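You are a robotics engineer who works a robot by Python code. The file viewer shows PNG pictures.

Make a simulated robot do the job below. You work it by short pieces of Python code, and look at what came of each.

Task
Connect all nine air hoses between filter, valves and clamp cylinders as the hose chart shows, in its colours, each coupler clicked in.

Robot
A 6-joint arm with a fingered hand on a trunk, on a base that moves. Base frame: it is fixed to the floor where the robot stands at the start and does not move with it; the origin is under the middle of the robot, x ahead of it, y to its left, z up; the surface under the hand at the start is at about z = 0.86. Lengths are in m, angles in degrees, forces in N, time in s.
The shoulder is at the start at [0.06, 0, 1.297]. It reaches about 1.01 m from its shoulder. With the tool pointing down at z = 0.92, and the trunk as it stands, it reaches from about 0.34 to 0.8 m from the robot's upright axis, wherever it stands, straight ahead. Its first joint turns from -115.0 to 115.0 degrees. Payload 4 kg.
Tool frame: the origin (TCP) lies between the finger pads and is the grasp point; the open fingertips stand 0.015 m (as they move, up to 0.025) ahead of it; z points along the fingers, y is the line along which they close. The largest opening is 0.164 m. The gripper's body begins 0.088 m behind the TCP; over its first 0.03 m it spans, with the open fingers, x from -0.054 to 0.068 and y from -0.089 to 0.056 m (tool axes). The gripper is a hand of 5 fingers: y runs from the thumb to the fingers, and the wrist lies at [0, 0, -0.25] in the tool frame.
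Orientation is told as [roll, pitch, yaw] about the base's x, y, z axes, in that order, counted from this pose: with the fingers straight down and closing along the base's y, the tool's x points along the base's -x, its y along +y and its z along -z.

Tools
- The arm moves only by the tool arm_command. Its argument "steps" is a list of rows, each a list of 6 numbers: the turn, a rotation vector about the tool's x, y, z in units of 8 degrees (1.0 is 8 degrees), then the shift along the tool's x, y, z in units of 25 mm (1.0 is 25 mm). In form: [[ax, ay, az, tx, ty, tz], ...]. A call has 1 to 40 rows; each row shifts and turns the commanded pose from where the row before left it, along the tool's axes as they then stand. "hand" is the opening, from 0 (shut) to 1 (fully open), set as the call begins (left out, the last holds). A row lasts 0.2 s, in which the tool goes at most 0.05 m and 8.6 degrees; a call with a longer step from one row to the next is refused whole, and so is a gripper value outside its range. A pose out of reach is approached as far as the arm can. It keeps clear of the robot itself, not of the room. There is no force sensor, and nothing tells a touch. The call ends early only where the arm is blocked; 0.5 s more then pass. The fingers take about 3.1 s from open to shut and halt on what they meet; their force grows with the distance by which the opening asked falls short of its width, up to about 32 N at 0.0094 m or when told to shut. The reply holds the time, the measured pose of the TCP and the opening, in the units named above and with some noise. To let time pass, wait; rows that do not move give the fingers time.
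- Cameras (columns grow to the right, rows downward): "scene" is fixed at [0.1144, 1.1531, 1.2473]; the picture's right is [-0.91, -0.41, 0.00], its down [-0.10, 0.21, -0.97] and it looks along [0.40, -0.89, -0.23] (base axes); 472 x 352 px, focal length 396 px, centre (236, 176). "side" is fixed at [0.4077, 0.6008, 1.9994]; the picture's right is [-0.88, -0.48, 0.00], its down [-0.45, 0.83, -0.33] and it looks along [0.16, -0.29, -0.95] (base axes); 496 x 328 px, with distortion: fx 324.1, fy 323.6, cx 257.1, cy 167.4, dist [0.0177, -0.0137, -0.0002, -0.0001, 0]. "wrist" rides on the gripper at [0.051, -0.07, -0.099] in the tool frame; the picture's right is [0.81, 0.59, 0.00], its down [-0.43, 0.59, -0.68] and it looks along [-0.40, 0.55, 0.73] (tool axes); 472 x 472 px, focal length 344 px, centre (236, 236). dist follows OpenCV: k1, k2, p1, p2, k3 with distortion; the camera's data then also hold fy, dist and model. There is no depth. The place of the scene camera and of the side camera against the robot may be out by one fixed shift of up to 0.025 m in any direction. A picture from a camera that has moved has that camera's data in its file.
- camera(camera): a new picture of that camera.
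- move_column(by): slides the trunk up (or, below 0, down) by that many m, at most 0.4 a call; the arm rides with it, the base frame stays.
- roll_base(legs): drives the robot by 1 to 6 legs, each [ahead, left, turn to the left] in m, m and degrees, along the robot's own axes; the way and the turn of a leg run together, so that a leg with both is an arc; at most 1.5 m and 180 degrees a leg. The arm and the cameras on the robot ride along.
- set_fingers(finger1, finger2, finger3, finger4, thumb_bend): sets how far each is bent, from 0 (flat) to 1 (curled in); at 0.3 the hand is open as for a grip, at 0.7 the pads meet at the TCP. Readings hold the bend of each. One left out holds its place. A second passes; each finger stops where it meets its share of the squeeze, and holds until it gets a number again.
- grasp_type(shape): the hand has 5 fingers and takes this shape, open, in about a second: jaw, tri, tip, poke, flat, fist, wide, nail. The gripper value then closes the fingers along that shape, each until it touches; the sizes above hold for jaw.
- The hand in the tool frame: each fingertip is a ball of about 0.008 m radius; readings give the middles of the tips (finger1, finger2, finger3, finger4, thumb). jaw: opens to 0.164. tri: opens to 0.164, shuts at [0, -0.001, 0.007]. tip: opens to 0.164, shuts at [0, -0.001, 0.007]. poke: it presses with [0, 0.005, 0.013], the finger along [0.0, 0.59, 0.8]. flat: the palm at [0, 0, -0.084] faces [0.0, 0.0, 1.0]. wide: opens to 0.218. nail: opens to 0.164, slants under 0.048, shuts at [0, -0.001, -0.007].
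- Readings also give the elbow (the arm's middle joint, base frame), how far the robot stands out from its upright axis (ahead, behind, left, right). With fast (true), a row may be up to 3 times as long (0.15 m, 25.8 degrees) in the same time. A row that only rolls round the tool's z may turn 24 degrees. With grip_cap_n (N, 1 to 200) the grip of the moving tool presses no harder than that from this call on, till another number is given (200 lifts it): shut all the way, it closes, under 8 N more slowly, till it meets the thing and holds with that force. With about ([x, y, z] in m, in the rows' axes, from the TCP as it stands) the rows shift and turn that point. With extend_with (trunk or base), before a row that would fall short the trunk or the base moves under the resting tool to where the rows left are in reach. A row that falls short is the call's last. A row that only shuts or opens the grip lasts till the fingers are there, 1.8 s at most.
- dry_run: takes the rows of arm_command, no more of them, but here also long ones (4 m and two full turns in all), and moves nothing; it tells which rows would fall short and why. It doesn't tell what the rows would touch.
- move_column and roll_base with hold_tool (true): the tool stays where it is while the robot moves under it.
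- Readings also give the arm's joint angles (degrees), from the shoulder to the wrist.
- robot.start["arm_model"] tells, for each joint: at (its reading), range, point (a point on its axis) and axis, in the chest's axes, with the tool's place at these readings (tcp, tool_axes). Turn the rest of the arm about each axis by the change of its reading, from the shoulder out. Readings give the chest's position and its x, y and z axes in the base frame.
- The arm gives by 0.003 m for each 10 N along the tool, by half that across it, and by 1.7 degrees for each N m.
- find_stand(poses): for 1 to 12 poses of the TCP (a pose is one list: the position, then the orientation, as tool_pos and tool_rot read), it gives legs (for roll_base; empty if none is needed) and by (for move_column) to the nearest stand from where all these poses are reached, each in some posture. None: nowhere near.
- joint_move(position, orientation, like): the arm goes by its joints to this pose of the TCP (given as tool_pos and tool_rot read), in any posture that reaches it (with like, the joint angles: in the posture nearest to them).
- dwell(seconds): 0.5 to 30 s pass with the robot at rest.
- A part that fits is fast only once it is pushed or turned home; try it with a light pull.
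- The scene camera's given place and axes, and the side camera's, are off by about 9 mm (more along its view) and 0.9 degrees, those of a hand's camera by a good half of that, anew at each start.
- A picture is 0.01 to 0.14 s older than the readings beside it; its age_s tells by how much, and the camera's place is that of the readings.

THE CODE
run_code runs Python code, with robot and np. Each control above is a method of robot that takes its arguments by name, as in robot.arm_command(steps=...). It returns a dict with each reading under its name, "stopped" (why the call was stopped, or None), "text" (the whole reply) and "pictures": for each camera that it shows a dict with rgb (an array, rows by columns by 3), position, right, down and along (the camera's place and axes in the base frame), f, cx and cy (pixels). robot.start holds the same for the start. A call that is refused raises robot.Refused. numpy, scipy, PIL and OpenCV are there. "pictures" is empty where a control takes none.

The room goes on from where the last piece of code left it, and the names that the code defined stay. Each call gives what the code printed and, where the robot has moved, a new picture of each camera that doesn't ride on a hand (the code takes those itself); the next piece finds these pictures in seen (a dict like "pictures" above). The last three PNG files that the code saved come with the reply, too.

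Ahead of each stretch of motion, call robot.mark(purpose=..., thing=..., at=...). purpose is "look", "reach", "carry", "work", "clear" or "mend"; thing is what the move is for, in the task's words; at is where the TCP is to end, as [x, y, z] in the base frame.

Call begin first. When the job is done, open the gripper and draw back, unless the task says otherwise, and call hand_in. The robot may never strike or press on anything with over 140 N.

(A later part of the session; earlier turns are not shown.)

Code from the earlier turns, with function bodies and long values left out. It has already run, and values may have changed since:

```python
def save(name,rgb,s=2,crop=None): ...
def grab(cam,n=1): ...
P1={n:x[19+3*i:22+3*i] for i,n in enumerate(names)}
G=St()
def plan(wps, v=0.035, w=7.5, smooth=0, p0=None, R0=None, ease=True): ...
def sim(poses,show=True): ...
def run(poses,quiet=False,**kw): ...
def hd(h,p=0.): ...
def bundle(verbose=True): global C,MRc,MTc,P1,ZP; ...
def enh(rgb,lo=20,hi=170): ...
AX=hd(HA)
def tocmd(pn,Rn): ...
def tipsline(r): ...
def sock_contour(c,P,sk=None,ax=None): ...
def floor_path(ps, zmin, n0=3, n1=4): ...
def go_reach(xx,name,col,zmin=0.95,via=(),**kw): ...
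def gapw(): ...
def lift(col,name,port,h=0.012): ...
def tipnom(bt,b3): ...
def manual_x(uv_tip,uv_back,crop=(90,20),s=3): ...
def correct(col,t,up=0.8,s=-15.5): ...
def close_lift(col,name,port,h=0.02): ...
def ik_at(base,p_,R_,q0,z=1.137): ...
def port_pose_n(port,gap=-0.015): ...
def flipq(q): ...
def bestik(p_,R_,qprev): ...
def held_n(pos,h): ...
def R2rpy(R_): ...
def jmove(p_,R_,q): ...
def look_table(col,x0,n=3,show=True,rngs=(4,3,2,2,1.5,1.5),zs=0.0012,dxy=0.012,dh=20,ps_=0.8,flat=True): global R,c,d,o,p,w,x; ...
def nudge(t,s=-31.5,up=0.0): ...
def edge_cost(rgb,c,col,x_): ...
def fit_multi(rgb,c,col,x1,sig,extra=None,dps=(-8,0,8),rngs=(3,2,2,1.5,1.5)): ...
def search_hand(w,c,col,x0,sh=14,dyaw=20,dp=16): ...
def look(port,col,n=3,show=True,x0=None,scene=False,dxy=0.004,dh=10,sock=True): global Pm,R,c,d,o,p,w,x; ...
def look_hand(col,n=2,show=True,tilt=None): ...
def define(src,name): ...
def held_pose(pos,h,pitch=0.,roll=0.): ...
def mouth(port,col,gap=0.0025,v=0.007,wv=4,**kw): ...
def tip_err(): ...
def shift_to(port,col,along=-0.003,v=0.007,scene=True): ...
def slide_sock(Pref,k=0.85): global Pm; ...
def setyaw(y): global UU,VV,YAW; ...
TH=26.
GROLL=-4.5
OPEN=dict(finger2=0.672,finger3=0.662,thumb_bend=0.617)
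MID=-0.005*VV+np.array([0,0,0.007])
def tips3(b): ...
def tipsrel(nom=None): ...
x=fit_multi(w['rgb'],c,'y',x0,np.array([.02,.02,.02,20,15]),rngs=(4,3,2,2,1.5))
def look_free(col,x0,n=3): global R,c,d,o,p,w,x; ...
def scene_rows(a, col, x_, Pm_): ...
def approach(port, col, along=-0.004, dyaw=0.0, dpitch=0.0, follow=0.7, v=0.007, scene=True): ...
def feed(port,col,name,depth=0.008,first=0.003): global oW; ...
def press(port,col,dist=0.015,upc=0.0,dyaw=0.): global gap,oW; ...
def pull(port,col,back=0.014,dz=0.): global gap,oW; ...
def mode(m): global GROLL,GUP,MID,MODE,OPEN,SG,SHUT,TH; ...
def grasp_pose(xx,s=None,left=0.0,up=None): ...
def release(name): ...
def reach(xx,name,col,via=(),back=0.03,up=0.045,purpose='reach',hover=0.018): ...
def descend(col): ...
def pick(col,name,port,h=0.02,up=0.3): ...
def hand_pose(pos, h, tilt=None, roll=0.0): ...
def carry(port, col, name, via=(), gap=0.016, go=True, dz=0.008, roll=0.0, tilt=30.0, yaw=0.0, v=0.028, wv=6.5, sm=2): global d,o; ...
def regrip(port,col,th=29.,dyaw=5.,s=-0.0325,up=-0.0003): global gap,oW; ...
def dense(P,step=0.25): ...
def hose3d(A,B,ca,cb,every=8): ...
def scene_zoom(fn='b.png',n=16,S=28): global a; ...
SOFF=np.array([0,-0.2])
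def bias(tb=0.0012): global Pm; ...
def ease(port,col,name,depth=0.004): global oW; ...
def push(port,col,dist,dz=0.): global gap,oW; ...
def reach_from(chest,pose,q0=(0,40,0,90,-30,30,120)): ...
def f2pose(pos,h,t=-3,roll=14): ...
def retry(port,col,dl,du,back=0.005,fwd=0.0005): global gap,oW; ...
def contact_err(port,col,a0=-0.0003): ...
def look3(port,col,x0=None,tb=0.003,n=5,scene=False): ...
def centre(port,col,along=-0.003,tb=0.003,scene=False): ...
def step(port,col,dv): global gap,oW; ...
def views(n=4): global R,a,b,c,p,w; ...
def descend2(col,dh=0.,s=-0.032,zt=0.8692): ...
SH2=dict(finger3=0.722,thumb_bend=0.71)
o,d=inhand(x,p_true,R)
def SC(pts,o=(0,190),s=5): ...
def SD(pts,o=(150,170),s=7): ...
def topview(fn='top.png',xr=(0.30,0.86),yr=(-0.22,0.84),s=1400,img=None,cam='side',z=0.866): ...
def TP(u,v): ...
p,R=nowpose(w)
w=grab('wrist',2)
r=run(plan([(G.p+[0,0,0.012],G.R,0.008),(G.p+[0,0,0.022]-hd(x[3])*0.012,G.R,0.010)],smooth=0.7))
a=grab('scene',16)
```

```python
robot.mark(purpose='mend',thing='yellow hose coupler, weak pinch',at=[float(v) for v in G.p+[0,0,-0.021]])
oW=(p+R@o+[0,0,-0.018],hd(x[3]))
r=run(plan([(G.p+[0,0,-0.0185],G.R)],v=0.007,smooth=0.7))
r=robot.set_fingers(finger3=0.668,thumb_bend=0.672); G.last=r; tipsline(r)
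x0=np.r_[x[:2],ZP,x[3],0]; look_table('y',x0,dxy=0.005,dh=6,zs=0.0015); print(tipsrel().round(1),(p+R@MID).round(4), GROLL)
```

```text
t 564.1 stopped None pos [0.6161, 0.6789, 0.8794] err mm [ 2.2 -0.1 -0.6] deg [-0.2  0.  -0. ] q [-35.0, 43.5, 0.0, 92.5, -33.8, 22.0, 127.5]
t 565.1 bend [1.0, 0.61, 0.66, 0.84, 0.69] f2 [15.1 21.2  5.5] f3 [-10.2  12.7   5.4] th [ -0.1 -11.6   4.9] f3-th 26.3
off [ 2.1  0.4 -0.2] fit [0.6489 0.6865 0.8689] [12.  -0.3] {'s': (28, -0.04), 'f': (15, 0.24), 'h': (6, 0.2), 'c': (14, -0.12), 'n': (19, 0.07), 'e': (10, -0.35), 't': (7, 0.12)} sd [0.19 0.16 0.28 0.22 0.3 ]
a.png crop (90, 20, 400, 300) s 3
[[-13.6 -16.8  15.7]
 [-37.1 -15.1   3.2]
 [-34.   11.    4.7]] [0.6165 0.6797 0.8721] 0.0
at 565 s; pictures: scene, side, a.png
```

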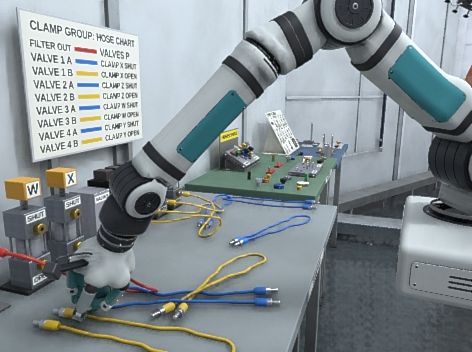

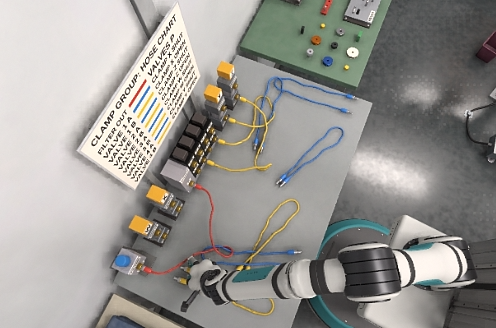

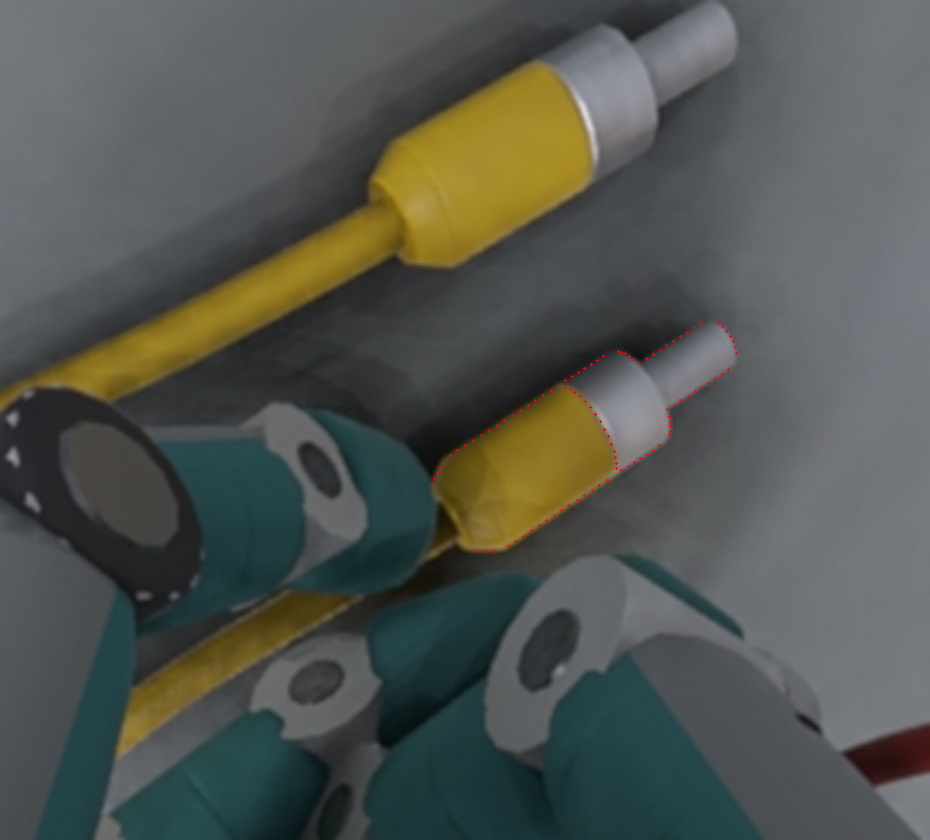

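```python
r=robot.set_fingers(finger3=OPEN['finger3'],thumb_bend=0.66); G.last=r; tipsline(r)
M=x[:3]-0.0325*hd(x[3]); M[2]=0.8683
pg,Rg=tocmd(*hand_pose(M,x[3]-1,TH)); print(((pg-G.p)*1e3).round(1))
r=run(plan([(pg,Rg)],v=0.004,smooth=0.3)); tipsline(r)
look_table('y',x,dxy=0.004,dh=5,zs=0.0015); print(tipsrel().round(1),(p+R@MID).round(4))
```

```text
t 566.2 bend [1.0, 0.61, 0.66, 0.84, 0.66] f2 [15.1 21.2  5.5] f3 [-10.3  13.3   6. ] th [  0.3 -16.5   7.5] f3-th 31.7
[ 0.6  0.1 -3.8]
t 567.1 stopped None pos [0.6165, 0.6778, 0.8772] err mm [ 2.  -1.3  1. ] deg [-0.2  0.   0.1] q [-34.6, 43.6, 0.0, 92.8, -32.3, 20.7, 123.7]
t 567.1 bend [1.0, 0.61, 0.67, 0.84, 0.66] f2 [15.1 21.2  5.5] f3 [-9.2 13.   6.7] th [  0.5 -14.5   4.9] f3-th 29.2
off [ 1.9 -0.6  0.9] fit [0.6486 0.6857 0.8694] [12.2 -0.2] {'s': (28, -0.02), 'f': (15, 0.2), 'h': (7, 0.01), 'c': (14, -0.07), 'n': (17, 0.03), 'e': (10, -0.38), 't': (7, 0.09)} sd [0.18 0.15 0.26 0.21 0.28]
a.png crop (90, 20, 400, 300) s 3
[[-12.2 -16.2  12.6]
 [-34.3 -15.5  -0.6]
 [-33.9  13.7   1.4]] [0.6169 0.6787 0.8695]
at 567 s; pictures: scene, side, a.png
```

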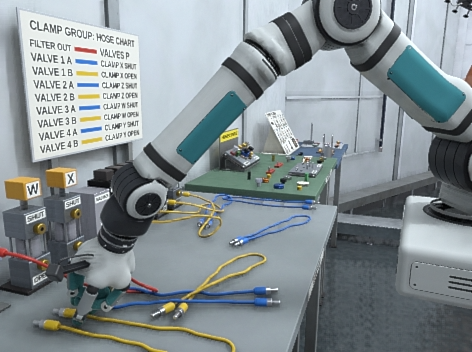

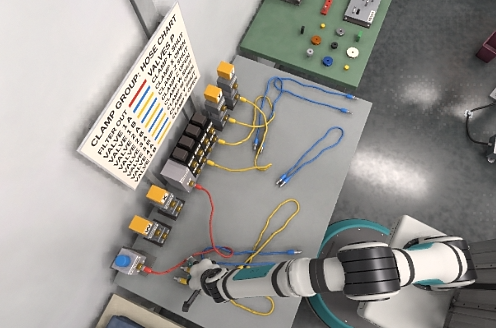

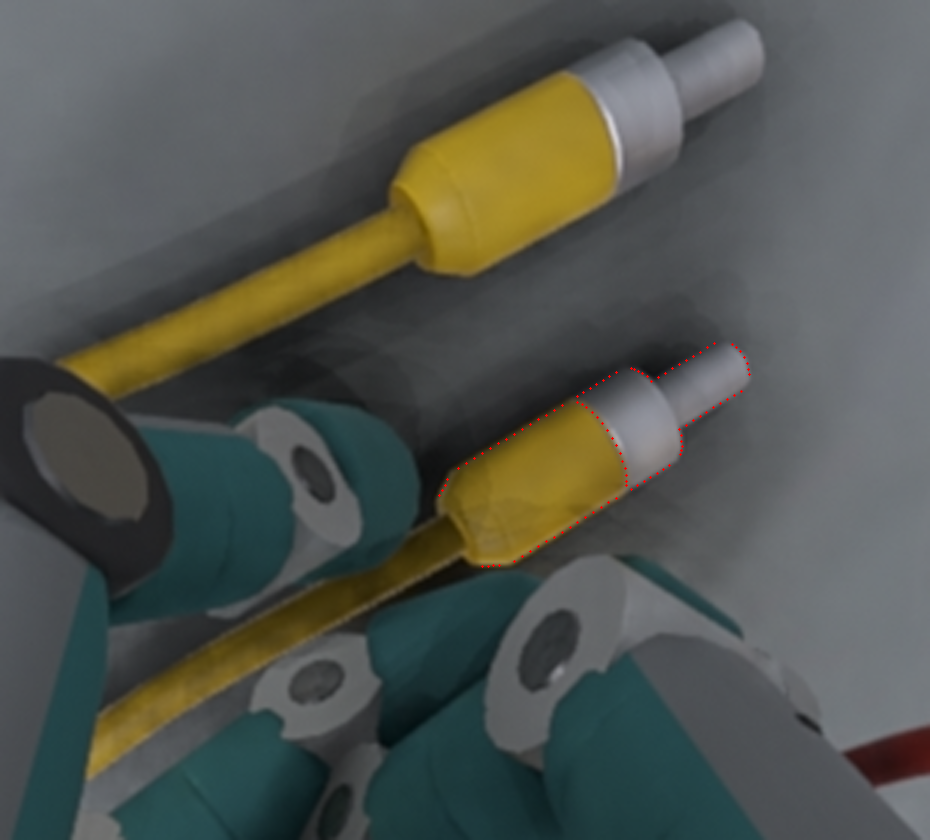

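```python
r=run(plan([(G.p+hd(x[3])*0.0028+np.cross([0,0,1.],hd(x[3]))*0.0008+[0,0,0.0002],G.R)],v=0.004))
r=robot.set_fingers(**SH2); G.last=r; tipsline(r)
w=grab('wrist',3); save('b.png',enh(w['rgb'],5,170),5,(130,130,330,290))
robot.mark(purpose='carry',thing='yellow hose coupler to valve 1B',at=[float(v) for v in P1['B1']-AX*0.04])
r=run(plan([(G.p+[0,0,0.012],G.R,0.008),(G.p+[0,0,0.022]-hd(x[3])*0.008,G.R,0.010)],smooth=0.7)); tipsline(r)
look_hand('y',tilt=TH+3); save('c.png',enh(w['rgb'],5,170),5,(130,130,330,290))
```

```text
t 567.8 stopped None pos [0.6192, 0.6809, 0.8783] err mm [2.1 0.5 1.9] deg [-0.3  0.1 -0.2] q [-34.6, 43.9, 0.0, 92.0, -31.7, 21.1, 123.2]
t 569.1 bend [1.0, 0.61, 0.69, 0.84, 0.7] f2 [15.4 21.5  6.2] f3 [-5.4  7.3  6.5] th [ 0.2 -9.5  5.5] f3-th 17.7
t 570.3 stopped None pos [0.6115, 0.6782, 0.8991] err mm [ 2.2 -0.5  0.7] deg [-0.3  0.2 -0.1] q [-34.9, 40.8, 0.0, 94.1, -30.5, 22.1, 122.1]
t 570.3 bend [1.0, 0.61, 0.69, 0.84, 0.7] f2 [15.4 21.5  6.2] f3 [-5.3  6.4  8.4] th [ 0.2 -9.5  5.5] f3-th 17.1
costs [(24.7, np.float64(-3.0)), (24.8, np.float64(-3.0)), (24.8, np.float64(-3.0)), (24.8, np.float64(-3.0)), (24.8, np.float64(-3.0))] fit [0.6444 0.6853 0.8859] [12.9 -3. ] {'s': (28, -0.02), 'f': (15, 0.03), 'h': (6, 0.13), 'c': (14, -0.17), 'n': (20, 0.02), 'e': (10, -0.11), 't': (7, 0.12)} sd [0.21 0.18 0.31 0.24 0.32]
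inhand [22.6  7.6 27.3] tilt 30.8 yaw 1.9
f2 s -13.5 left -15.1 up 16.8 (22.6); f3 s -33.0 left -6.4 up 2.4 (6.9); th s -33.7 left 10.4 up 5.1 (11.6);
at 570 s; pictures: scene, side, b.png, a.png, c.png
```

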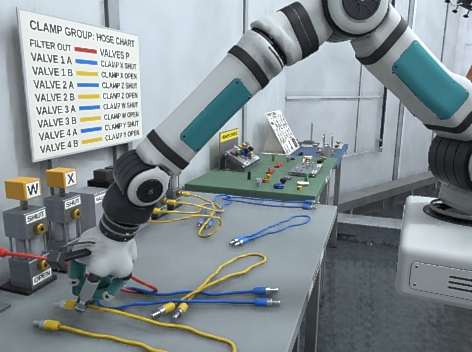

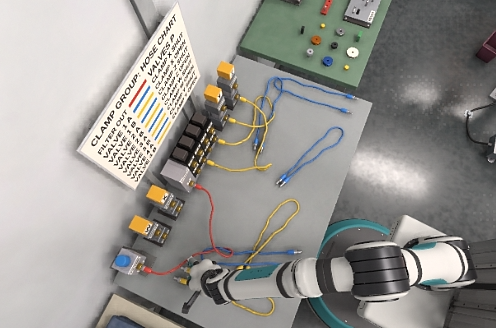

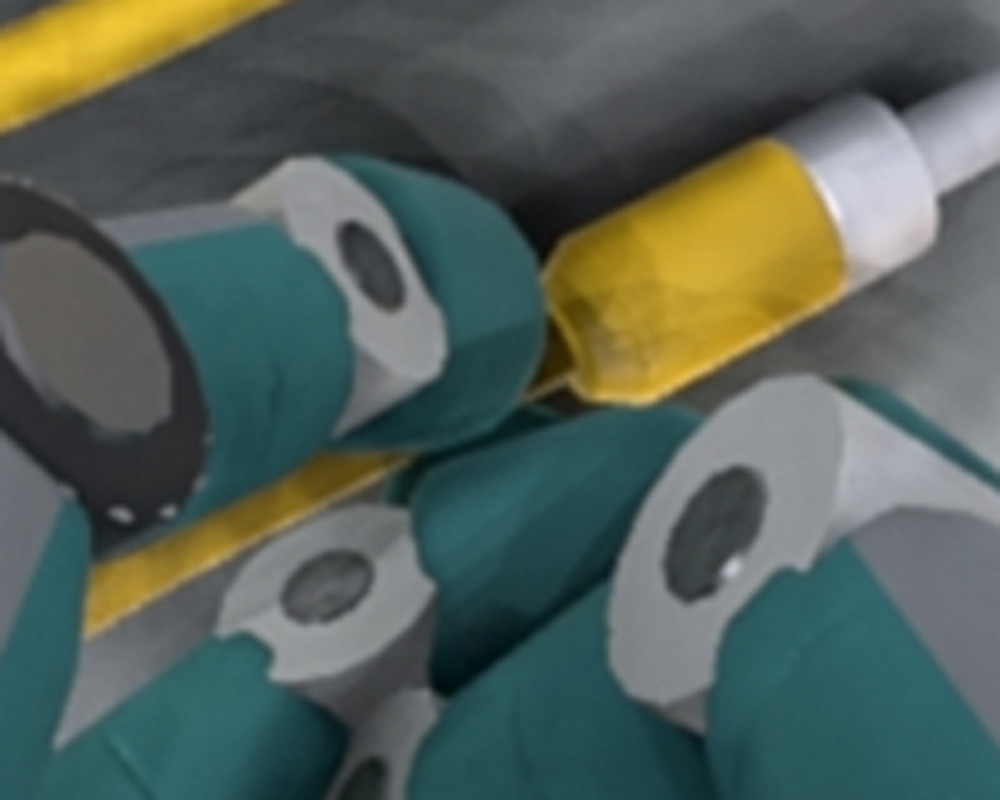

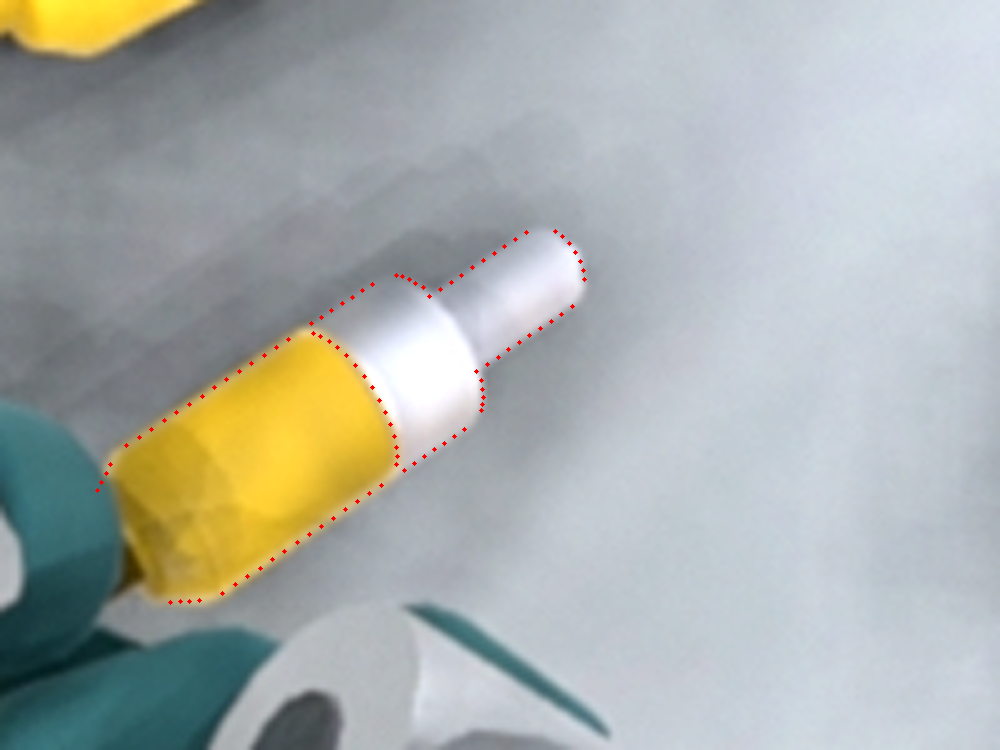

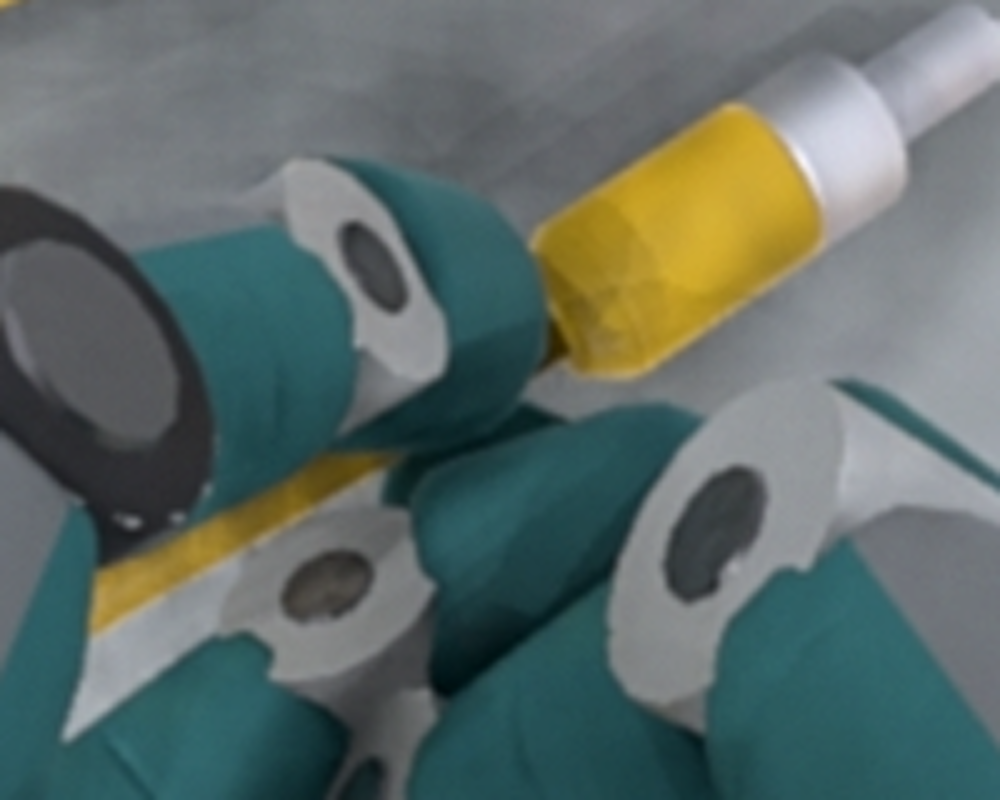

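```python
ps=plan([hand_pose([0.555,0.668,0.925],8,28),hand_pose([0.50,0.62,1.02],0,28),hand_pose([0.47,0.45,1.10],-20,28),hand_pose([0.48,0.30,1.09],-35,28)],v=0.026,w=6,smooth=2); Q,e=sim(ps); assert e<0.1 and np.abs(Q[:,4]).max()<163
```

```text
rows 23 min [-39.  -8.   0.  95. -36.  22. 124.] max [ -6.  40.   0. 128. -28.  44. 138.] end [ -6.  -7.   0. 128. -28.  41. 132.] err 0.0 maxstep 4.0
at 570 s; pictures: none, as the robot has not moved
```

```python
ps=plan([hand_pose([0.555,0.668,0.925],8,28),hand_pose([0.505,0.62,1.02],0,28),hand_pose([0.485,0.45,1.09],-20,26),hand_pose([0.50,0.31,1.08],-35,26)],v=0.026,w=6,smooth=2); Q,e=sim(ps)
r=run(ps); tipsline(r)
im=topview(); a=grab('scene',6); save('b.png',a['rgb'],5,(0,130,300,352)); look_hand('y',tilt=25)
```

```text
rows 22 min [-39.  -4.   0.  95. -36.  22. 124.] max [ -7.  40.   0. 125. -26.  43. 136.] end [ -7.  -3.   0. 124. -26.  41. 131.] err 0.0 maxstep 4.0
t 575.1 stopped None pos [0.5015, 0.3106, 1.0868] err mm [ 1.8  0.6 -0.8] deg [-0.2  0.2  0.2] q [-6.8, -2.4, 0.0, 123.9, -26.2, 41.5, 130.8]
t 575.1 bend [1.0, 0.61, 0.69, 0.84, 0.7] f2 [16.3 19.2  5.5] f3 [-4.6  6.7  8.4] th [ 0.3 -8.3  6.2] f3-th 15.9
costs [(58.3, np.float64(34.9)), (58.5, np.float64(34.7)), (61.0, np.float64(34.8)), (61.2, np.float64(34.8)), (93.0, np.float64(17.4))] fit [0.5218 0.2909 1.0918] [-42.   34.9] {'s': (14, -0.02), 'f': (11, 0.1), 'h': (4, 0.18), 'c': (13, -0.26), 'n': (20, 0.03), 'e': (10, -0.05), 't': (7, 0.01)} sd [0.03 0.29 0.29 0.28 0.37]
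inhand [24.8 13.3  7.9] tilt -9.1 yaw -6.0
f2 s -4.9 left -8.8 up 3.3 (9.4); f3 s -29.2 left -5.9 up 4.2 (7.2); th s -30.5 left 9.8 up 6.3 (11.7);
at 579 s; pictures: scene, side, top.png, b.png, a.png
```

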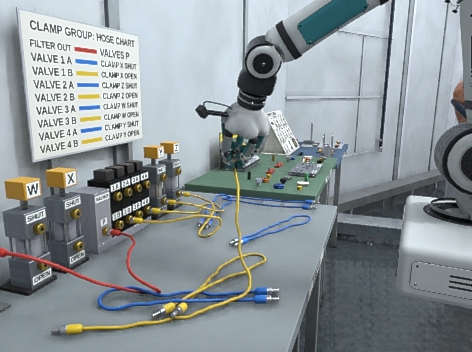

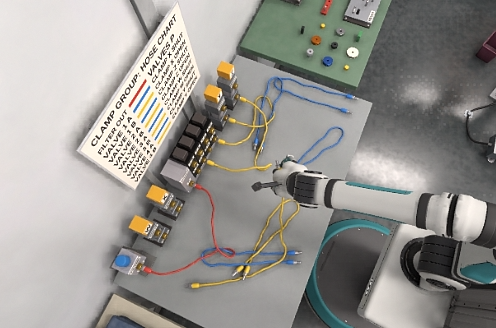

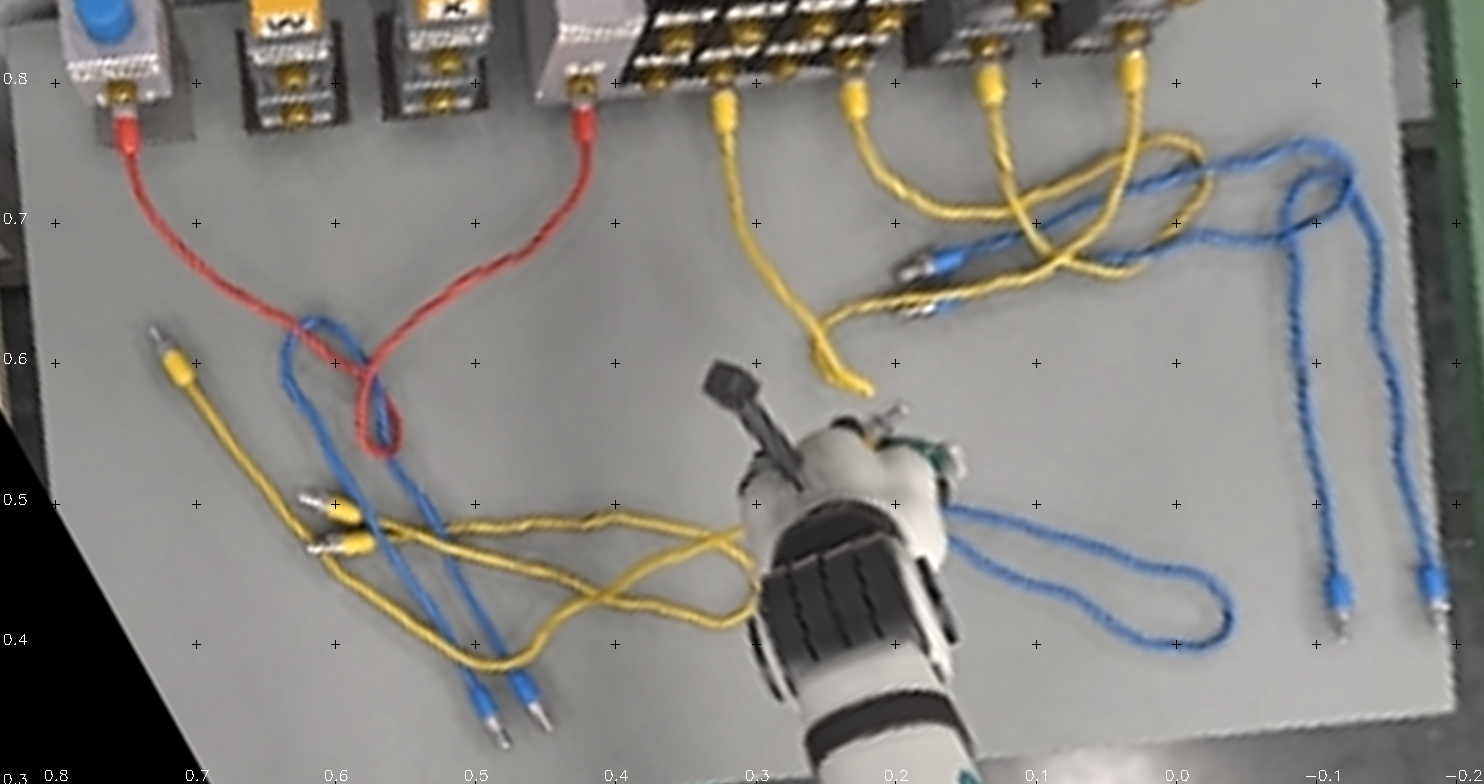

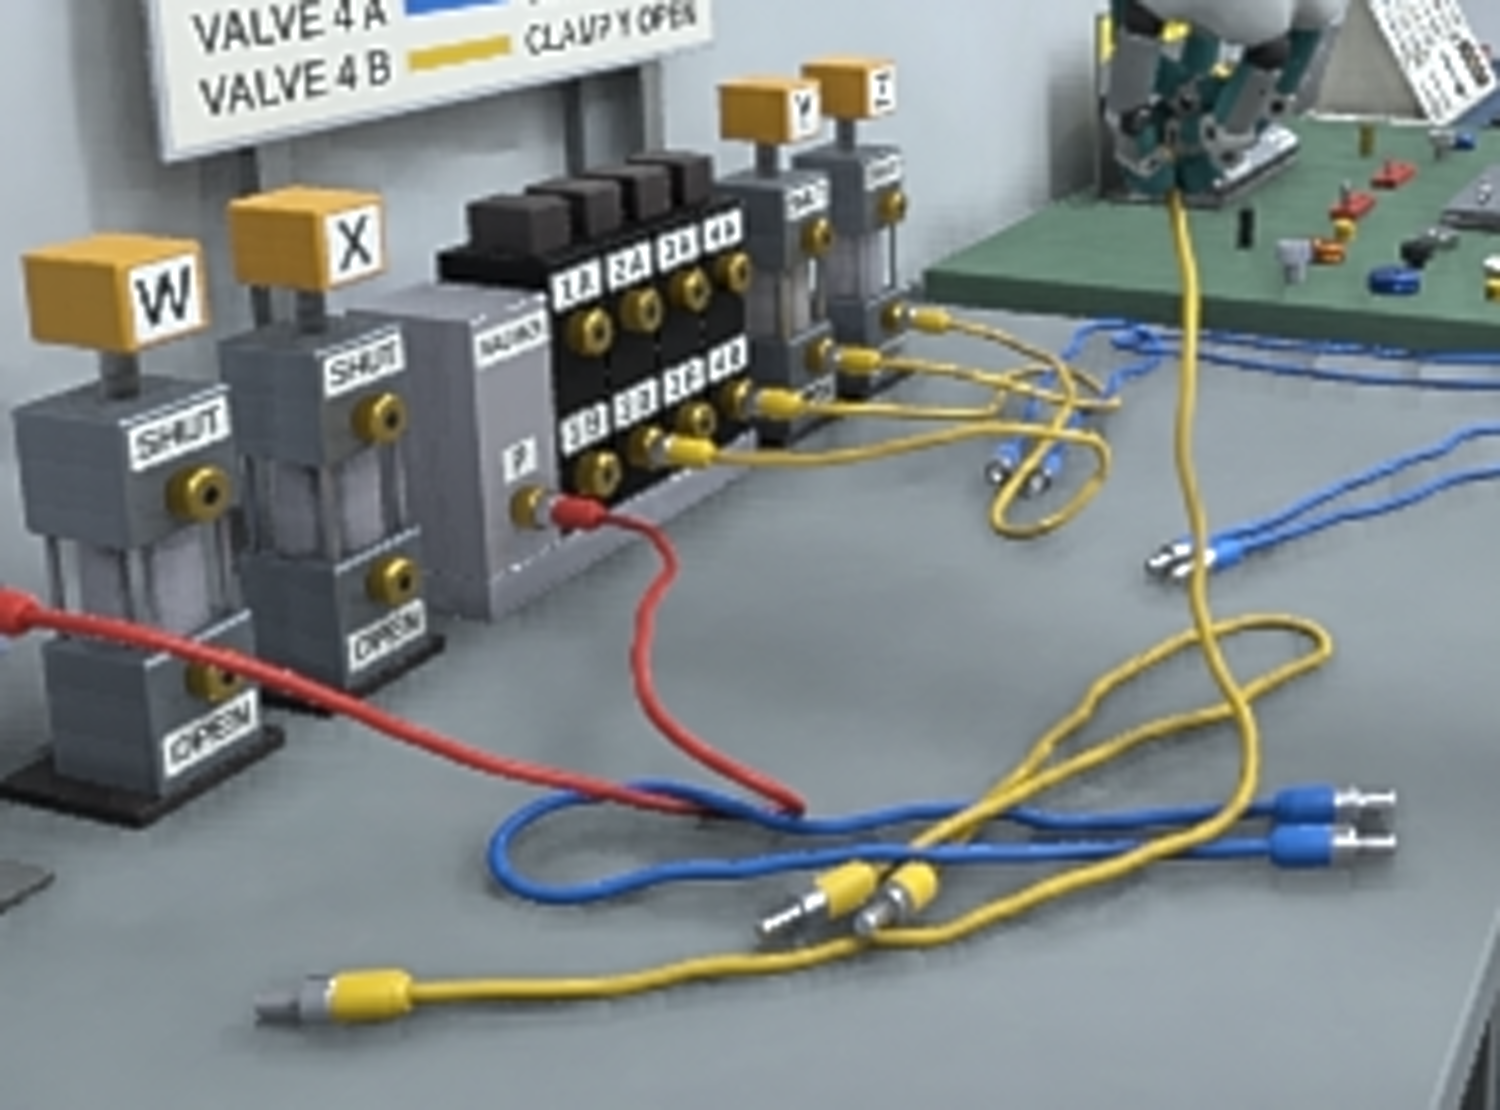

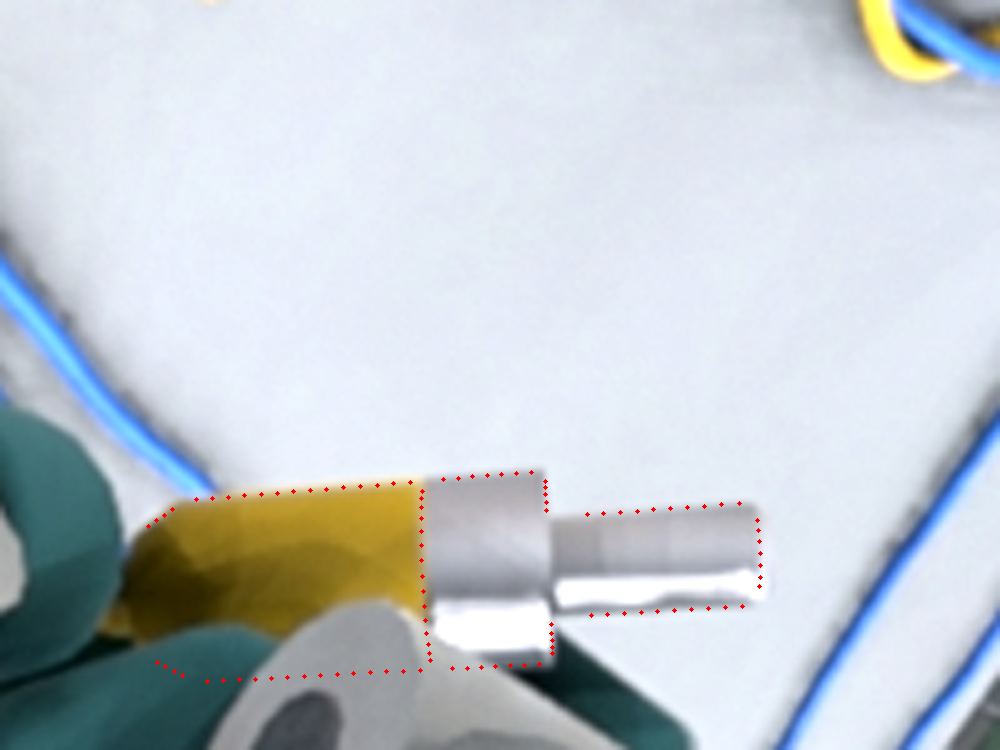

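```python
ps=carry('B1','y','yellow hose coupler to valve 1B',via=[([0.56,0.34,1.0],-20,25),([0.63,0.36,0.935],-3,24)],yaw=-3,tilt=24,gap=0.026,dz=0.003,go=False,v=0.022)
r=run(ps); tipsline(r)
look_hand('y',tilt=15,show=False)
look('B1','y',x0=x.copy(),dxy=0.004,dh=10,scene=True); print('entry err',(tip_err()*1e3).round(1))
save('b.png',w['rgb'],2); im=topview()
```

```text
rows 16 min [ -7.  -2.   0.  93. -26.  21.  62.] max [ -3.  39.   0. 124.   5.  41. 131.] end [-3. 39.  0. 93.  5. 24. 62.] err 0.0 maxstep 9.2
[[  0.503   0.312   1.083 -34.178]
 [  0.537   0.329   1.038 -25.61 ]
 [  0.579   0.345   0.99  -15.453]
 [  0.626   0.358   0.948  -4.083]
 [  0.681   0.369   0.923   7.209]
 [  0.703   0.372   0.918   8.5  ]]
t 583.0 stopped None pos [0.7056, 0.3725, 0.9177] err mm [2.1 1.  0. ] deg [-0.2 -0.   0.1] q [-3.0, 38.8, 0.0, 92.9, 5.3, 24.4, 62.1]
t 583.0 bend [1.0, 0.61, 0.69, 0.84, 0.7] f2 [15.  22.3  6.9] f3 [-4.6  6.7  8.4] th [ 0.3 -8.3  6.2] f3-th 15.9
costs [(36.1, np.float64(12.2)), (36.1, np.float64(12.2)), (40.9, np.float64(9.2)), (40.9, np.float64(9.2)), (41.0, np.float64(9.3))] fit [0.7396 0.3706 0.91  ] [-0.2 12.2] {'s': (20, 0.06), 'f': (15, -0.05), 'h': (5, 0.03), 'c': (14, -0.18), 'n': (20, -0.16), 'e': (10, 0.24), 't': (7, -0.07)} sd [0.21 0.22 0.32 0.25 0.42]
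inhand [23.5 15.3 20.5] tilt 11.7 yaw -8.6
f2 s -7.1 left -10.5 up 12.1 (16.0); f3 s -30.8 left -5.2 up 5.9 (7.8); th s -33.6 left 10.3 up 8.0 (13.1); 
costs [(41.2, np.float64(9.2)), (41.3, np.float64(9.2)), (41.3, np.float64(9.2)), (41.4, np.float64(9.2)), (41.4, np.float64(9.2))] fit [0.7395 0.3704 0.9096] [-2.1  9.2] {'s': (20, 0.05), 'f': (15, 0.09), 'h': (5, 0.06), 'c': (14, -0.15), 'n': (20, -0.25), 'e': (10, -0.29), 't': (7, 0.14)} sd [0.22 0.24 0.35 0.24 0.4 ]
inhand [23.2 15.4 20.7] tilt 14.7 yaw -10.6
f2 s -7.2 left -10.6 up 11.9 (16.0); f3 s -30.7 left -6.1 up 4.5 (7.6); th s -34.2 left 9.3 up 6.7 (11.4); 
sock [0.7825 0.3811 0.9109] d [-1.   0.5  0.8] {'o': (5, 0.52), 'r': (5, -0.57), 'd': (24, 0.12)} sd [0.31 0.18 0.32]
  vs map [-0.6  1.8  0.8]
tip-sock along,left,up mm [-20.4  -9.6   2.6] yaw -7.6 pitch 9.2
entry err [-20.3  -9.4   2.3]
at 583 s; pictures: scene, side, a.png, b.png, top.png
```

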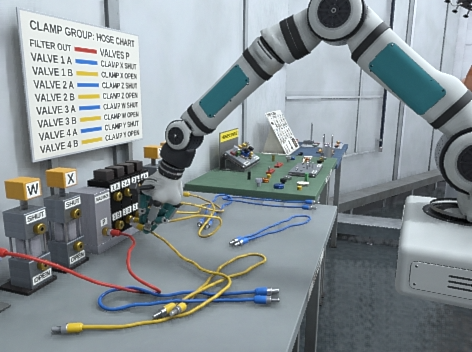

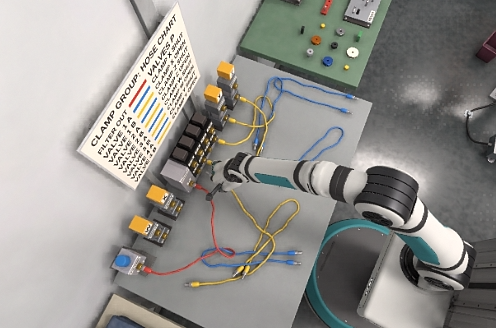

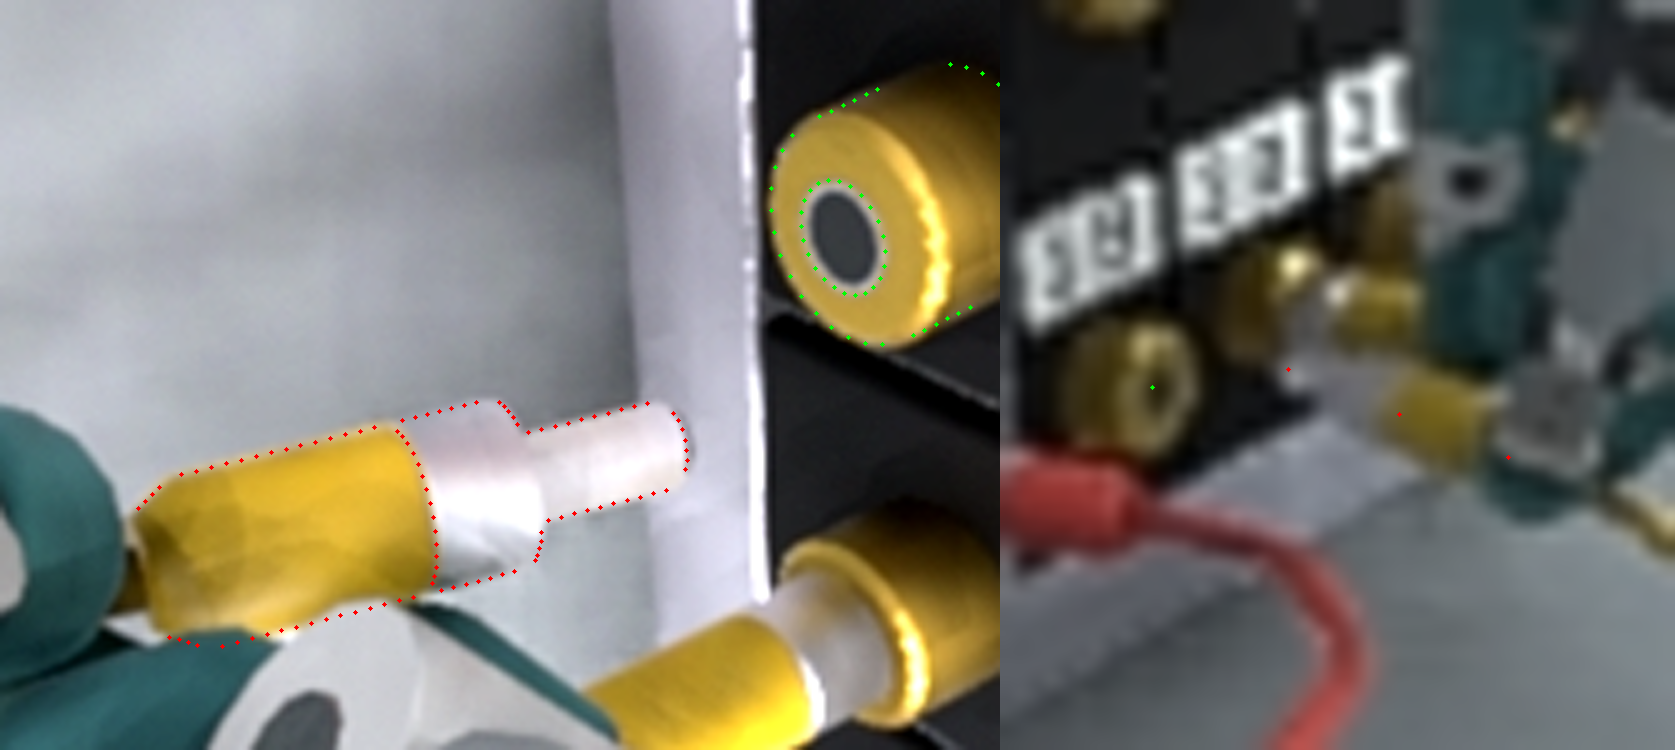

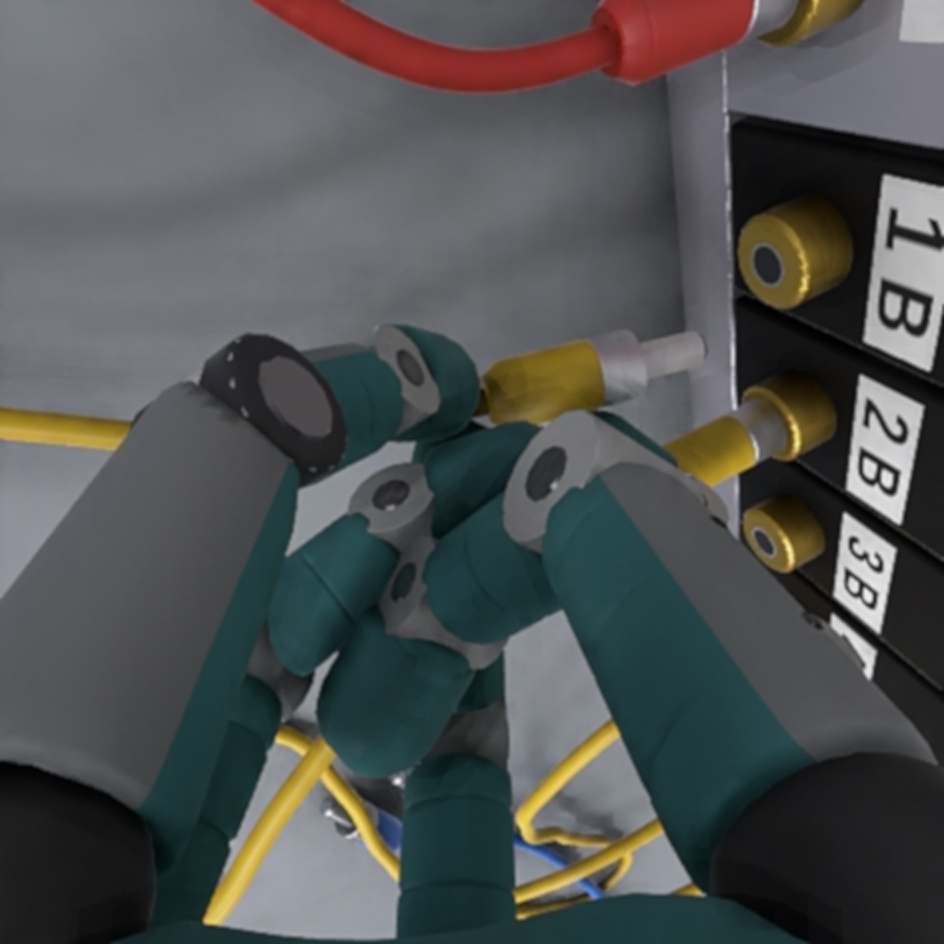

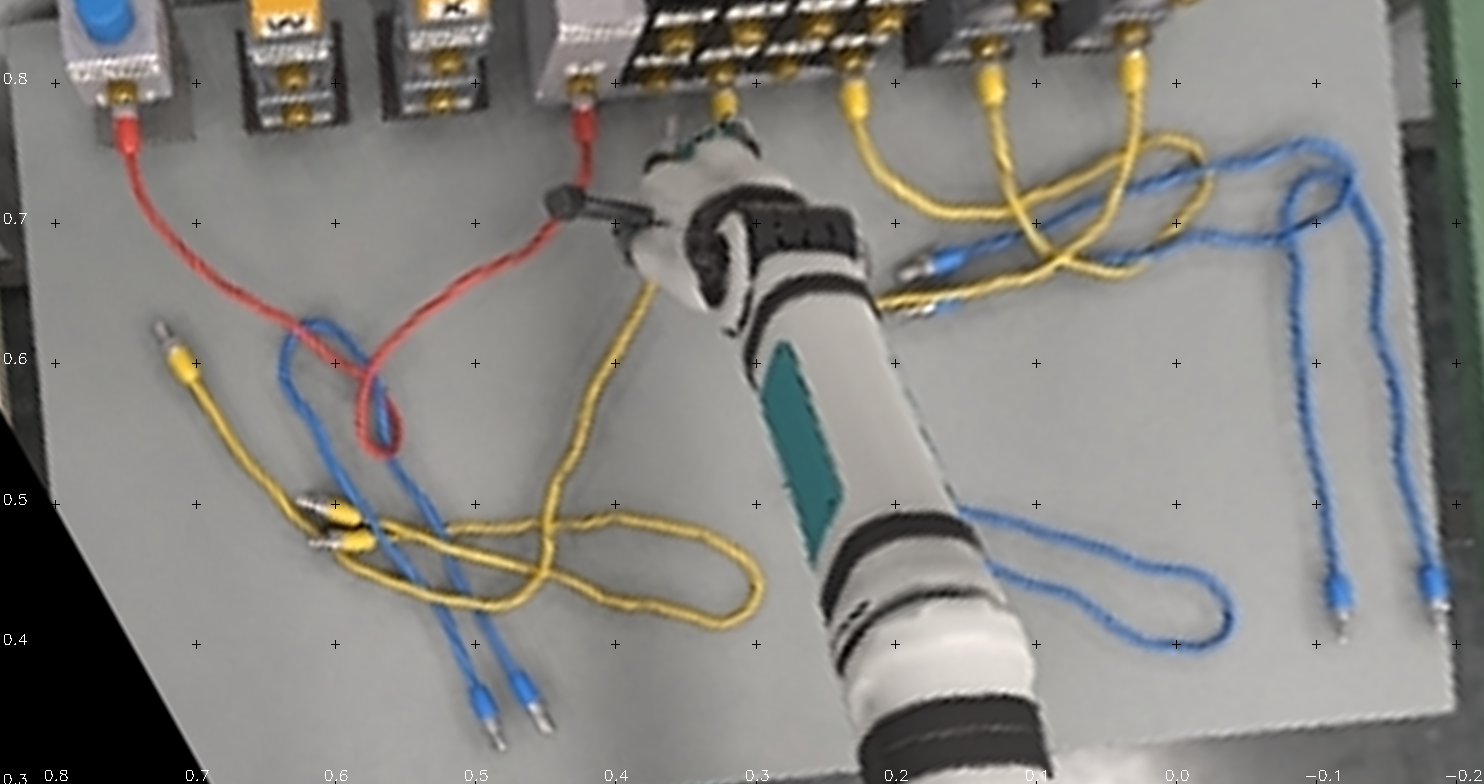

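```python
_=scene_zoom('b.png'); print(SOFF)
```

```text
[ 0.  -0.2]
at 583 s; pictures: b.png
```

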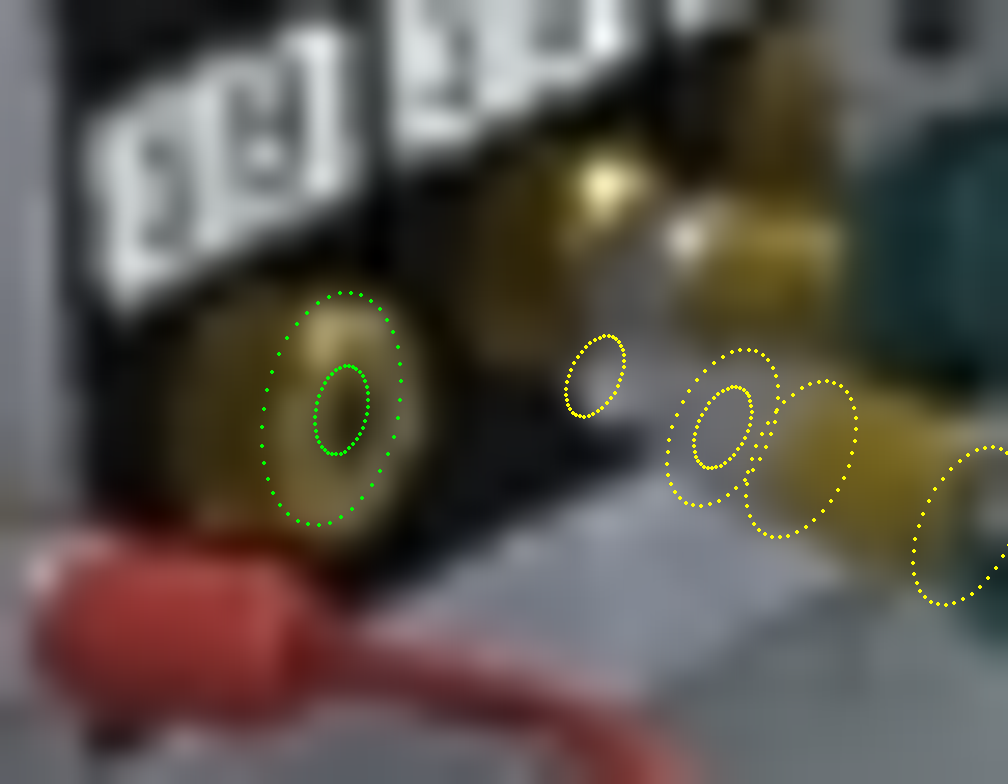

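```python
approach('B1','y',along=-0.006,dyaw=8,dpitch=-9,follow=0.85)
save('b.png',w['rgb'],2)
```

```text
rows 5 min [-3. 39.  0. 80.  6. 27. 53.] max [-2. 45.  0. 91.  8. 41. 60.] end [-2. 45.  0. 80.  8. 41. 53.] err 0.0 maxstep 4.7
t 584.5 stopped None pos [0.7197, 0.3764, 0.9231] err mm [1.6 0.6 0.4] deg [-0.2 -0.1 -0. ] q [-2.2, 44.7, 0.0, 79.5, 7.6, 41.5, 53.1]
t 584.5 bend [1.0, 0.61, 0.69, 0.84, 0.7] f2 [14.7 21.9  6.1] f3 [-5.7  6.8  8.6] th [ 0.3 -8.3  6.2] f3-th 16.4
costs [(45.7, np.float64(2.7)), (45.7, np.float64(2.7)), (45.7, np.float64(2.7)), (45.8, np.float64(2.7)), (45.8, np.float64(2.7))] fit [0.7526 0.3786 0.9095] [6.9 2.7] {'s': (20, 0.03), 'f': (15, 0.14), 'h': (5, 0.1), 'c': (14, -0.33), 'n': (20, -0.11), 'e': (10, -0.29), 't': (6, 0.22)} sd [0.2  0.21 0.38 0.25 0.44]
inhand [23.3 15.8 21.1] tilt 12.3 yaw -9.4
f2 s -7.9 left -9.9 up 13.3 (16.6); f3 s -31.9 left -5.7 up 5.7 (8.1); th s -34.0 left 10.4 up 8.3 (13.3); 
sock [0.7846 0.3799 0.9095] d [ 0.2 -0.2 -0.5] {'o': (6, 0.1), 'r': (10, 0.15), 'd': (24, 0.05)} sd [0.25 0.19 0.34]
  vs map [ 1.5  0.5 -0.5]
tip-sock along,left,up mm [-8.   2.4  1.1] yaw 1.4 pitch 2.7
entry err [-6.9  1.2 -0.6]
at 585 s; pictures: scene, side, a.png, b.png
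```

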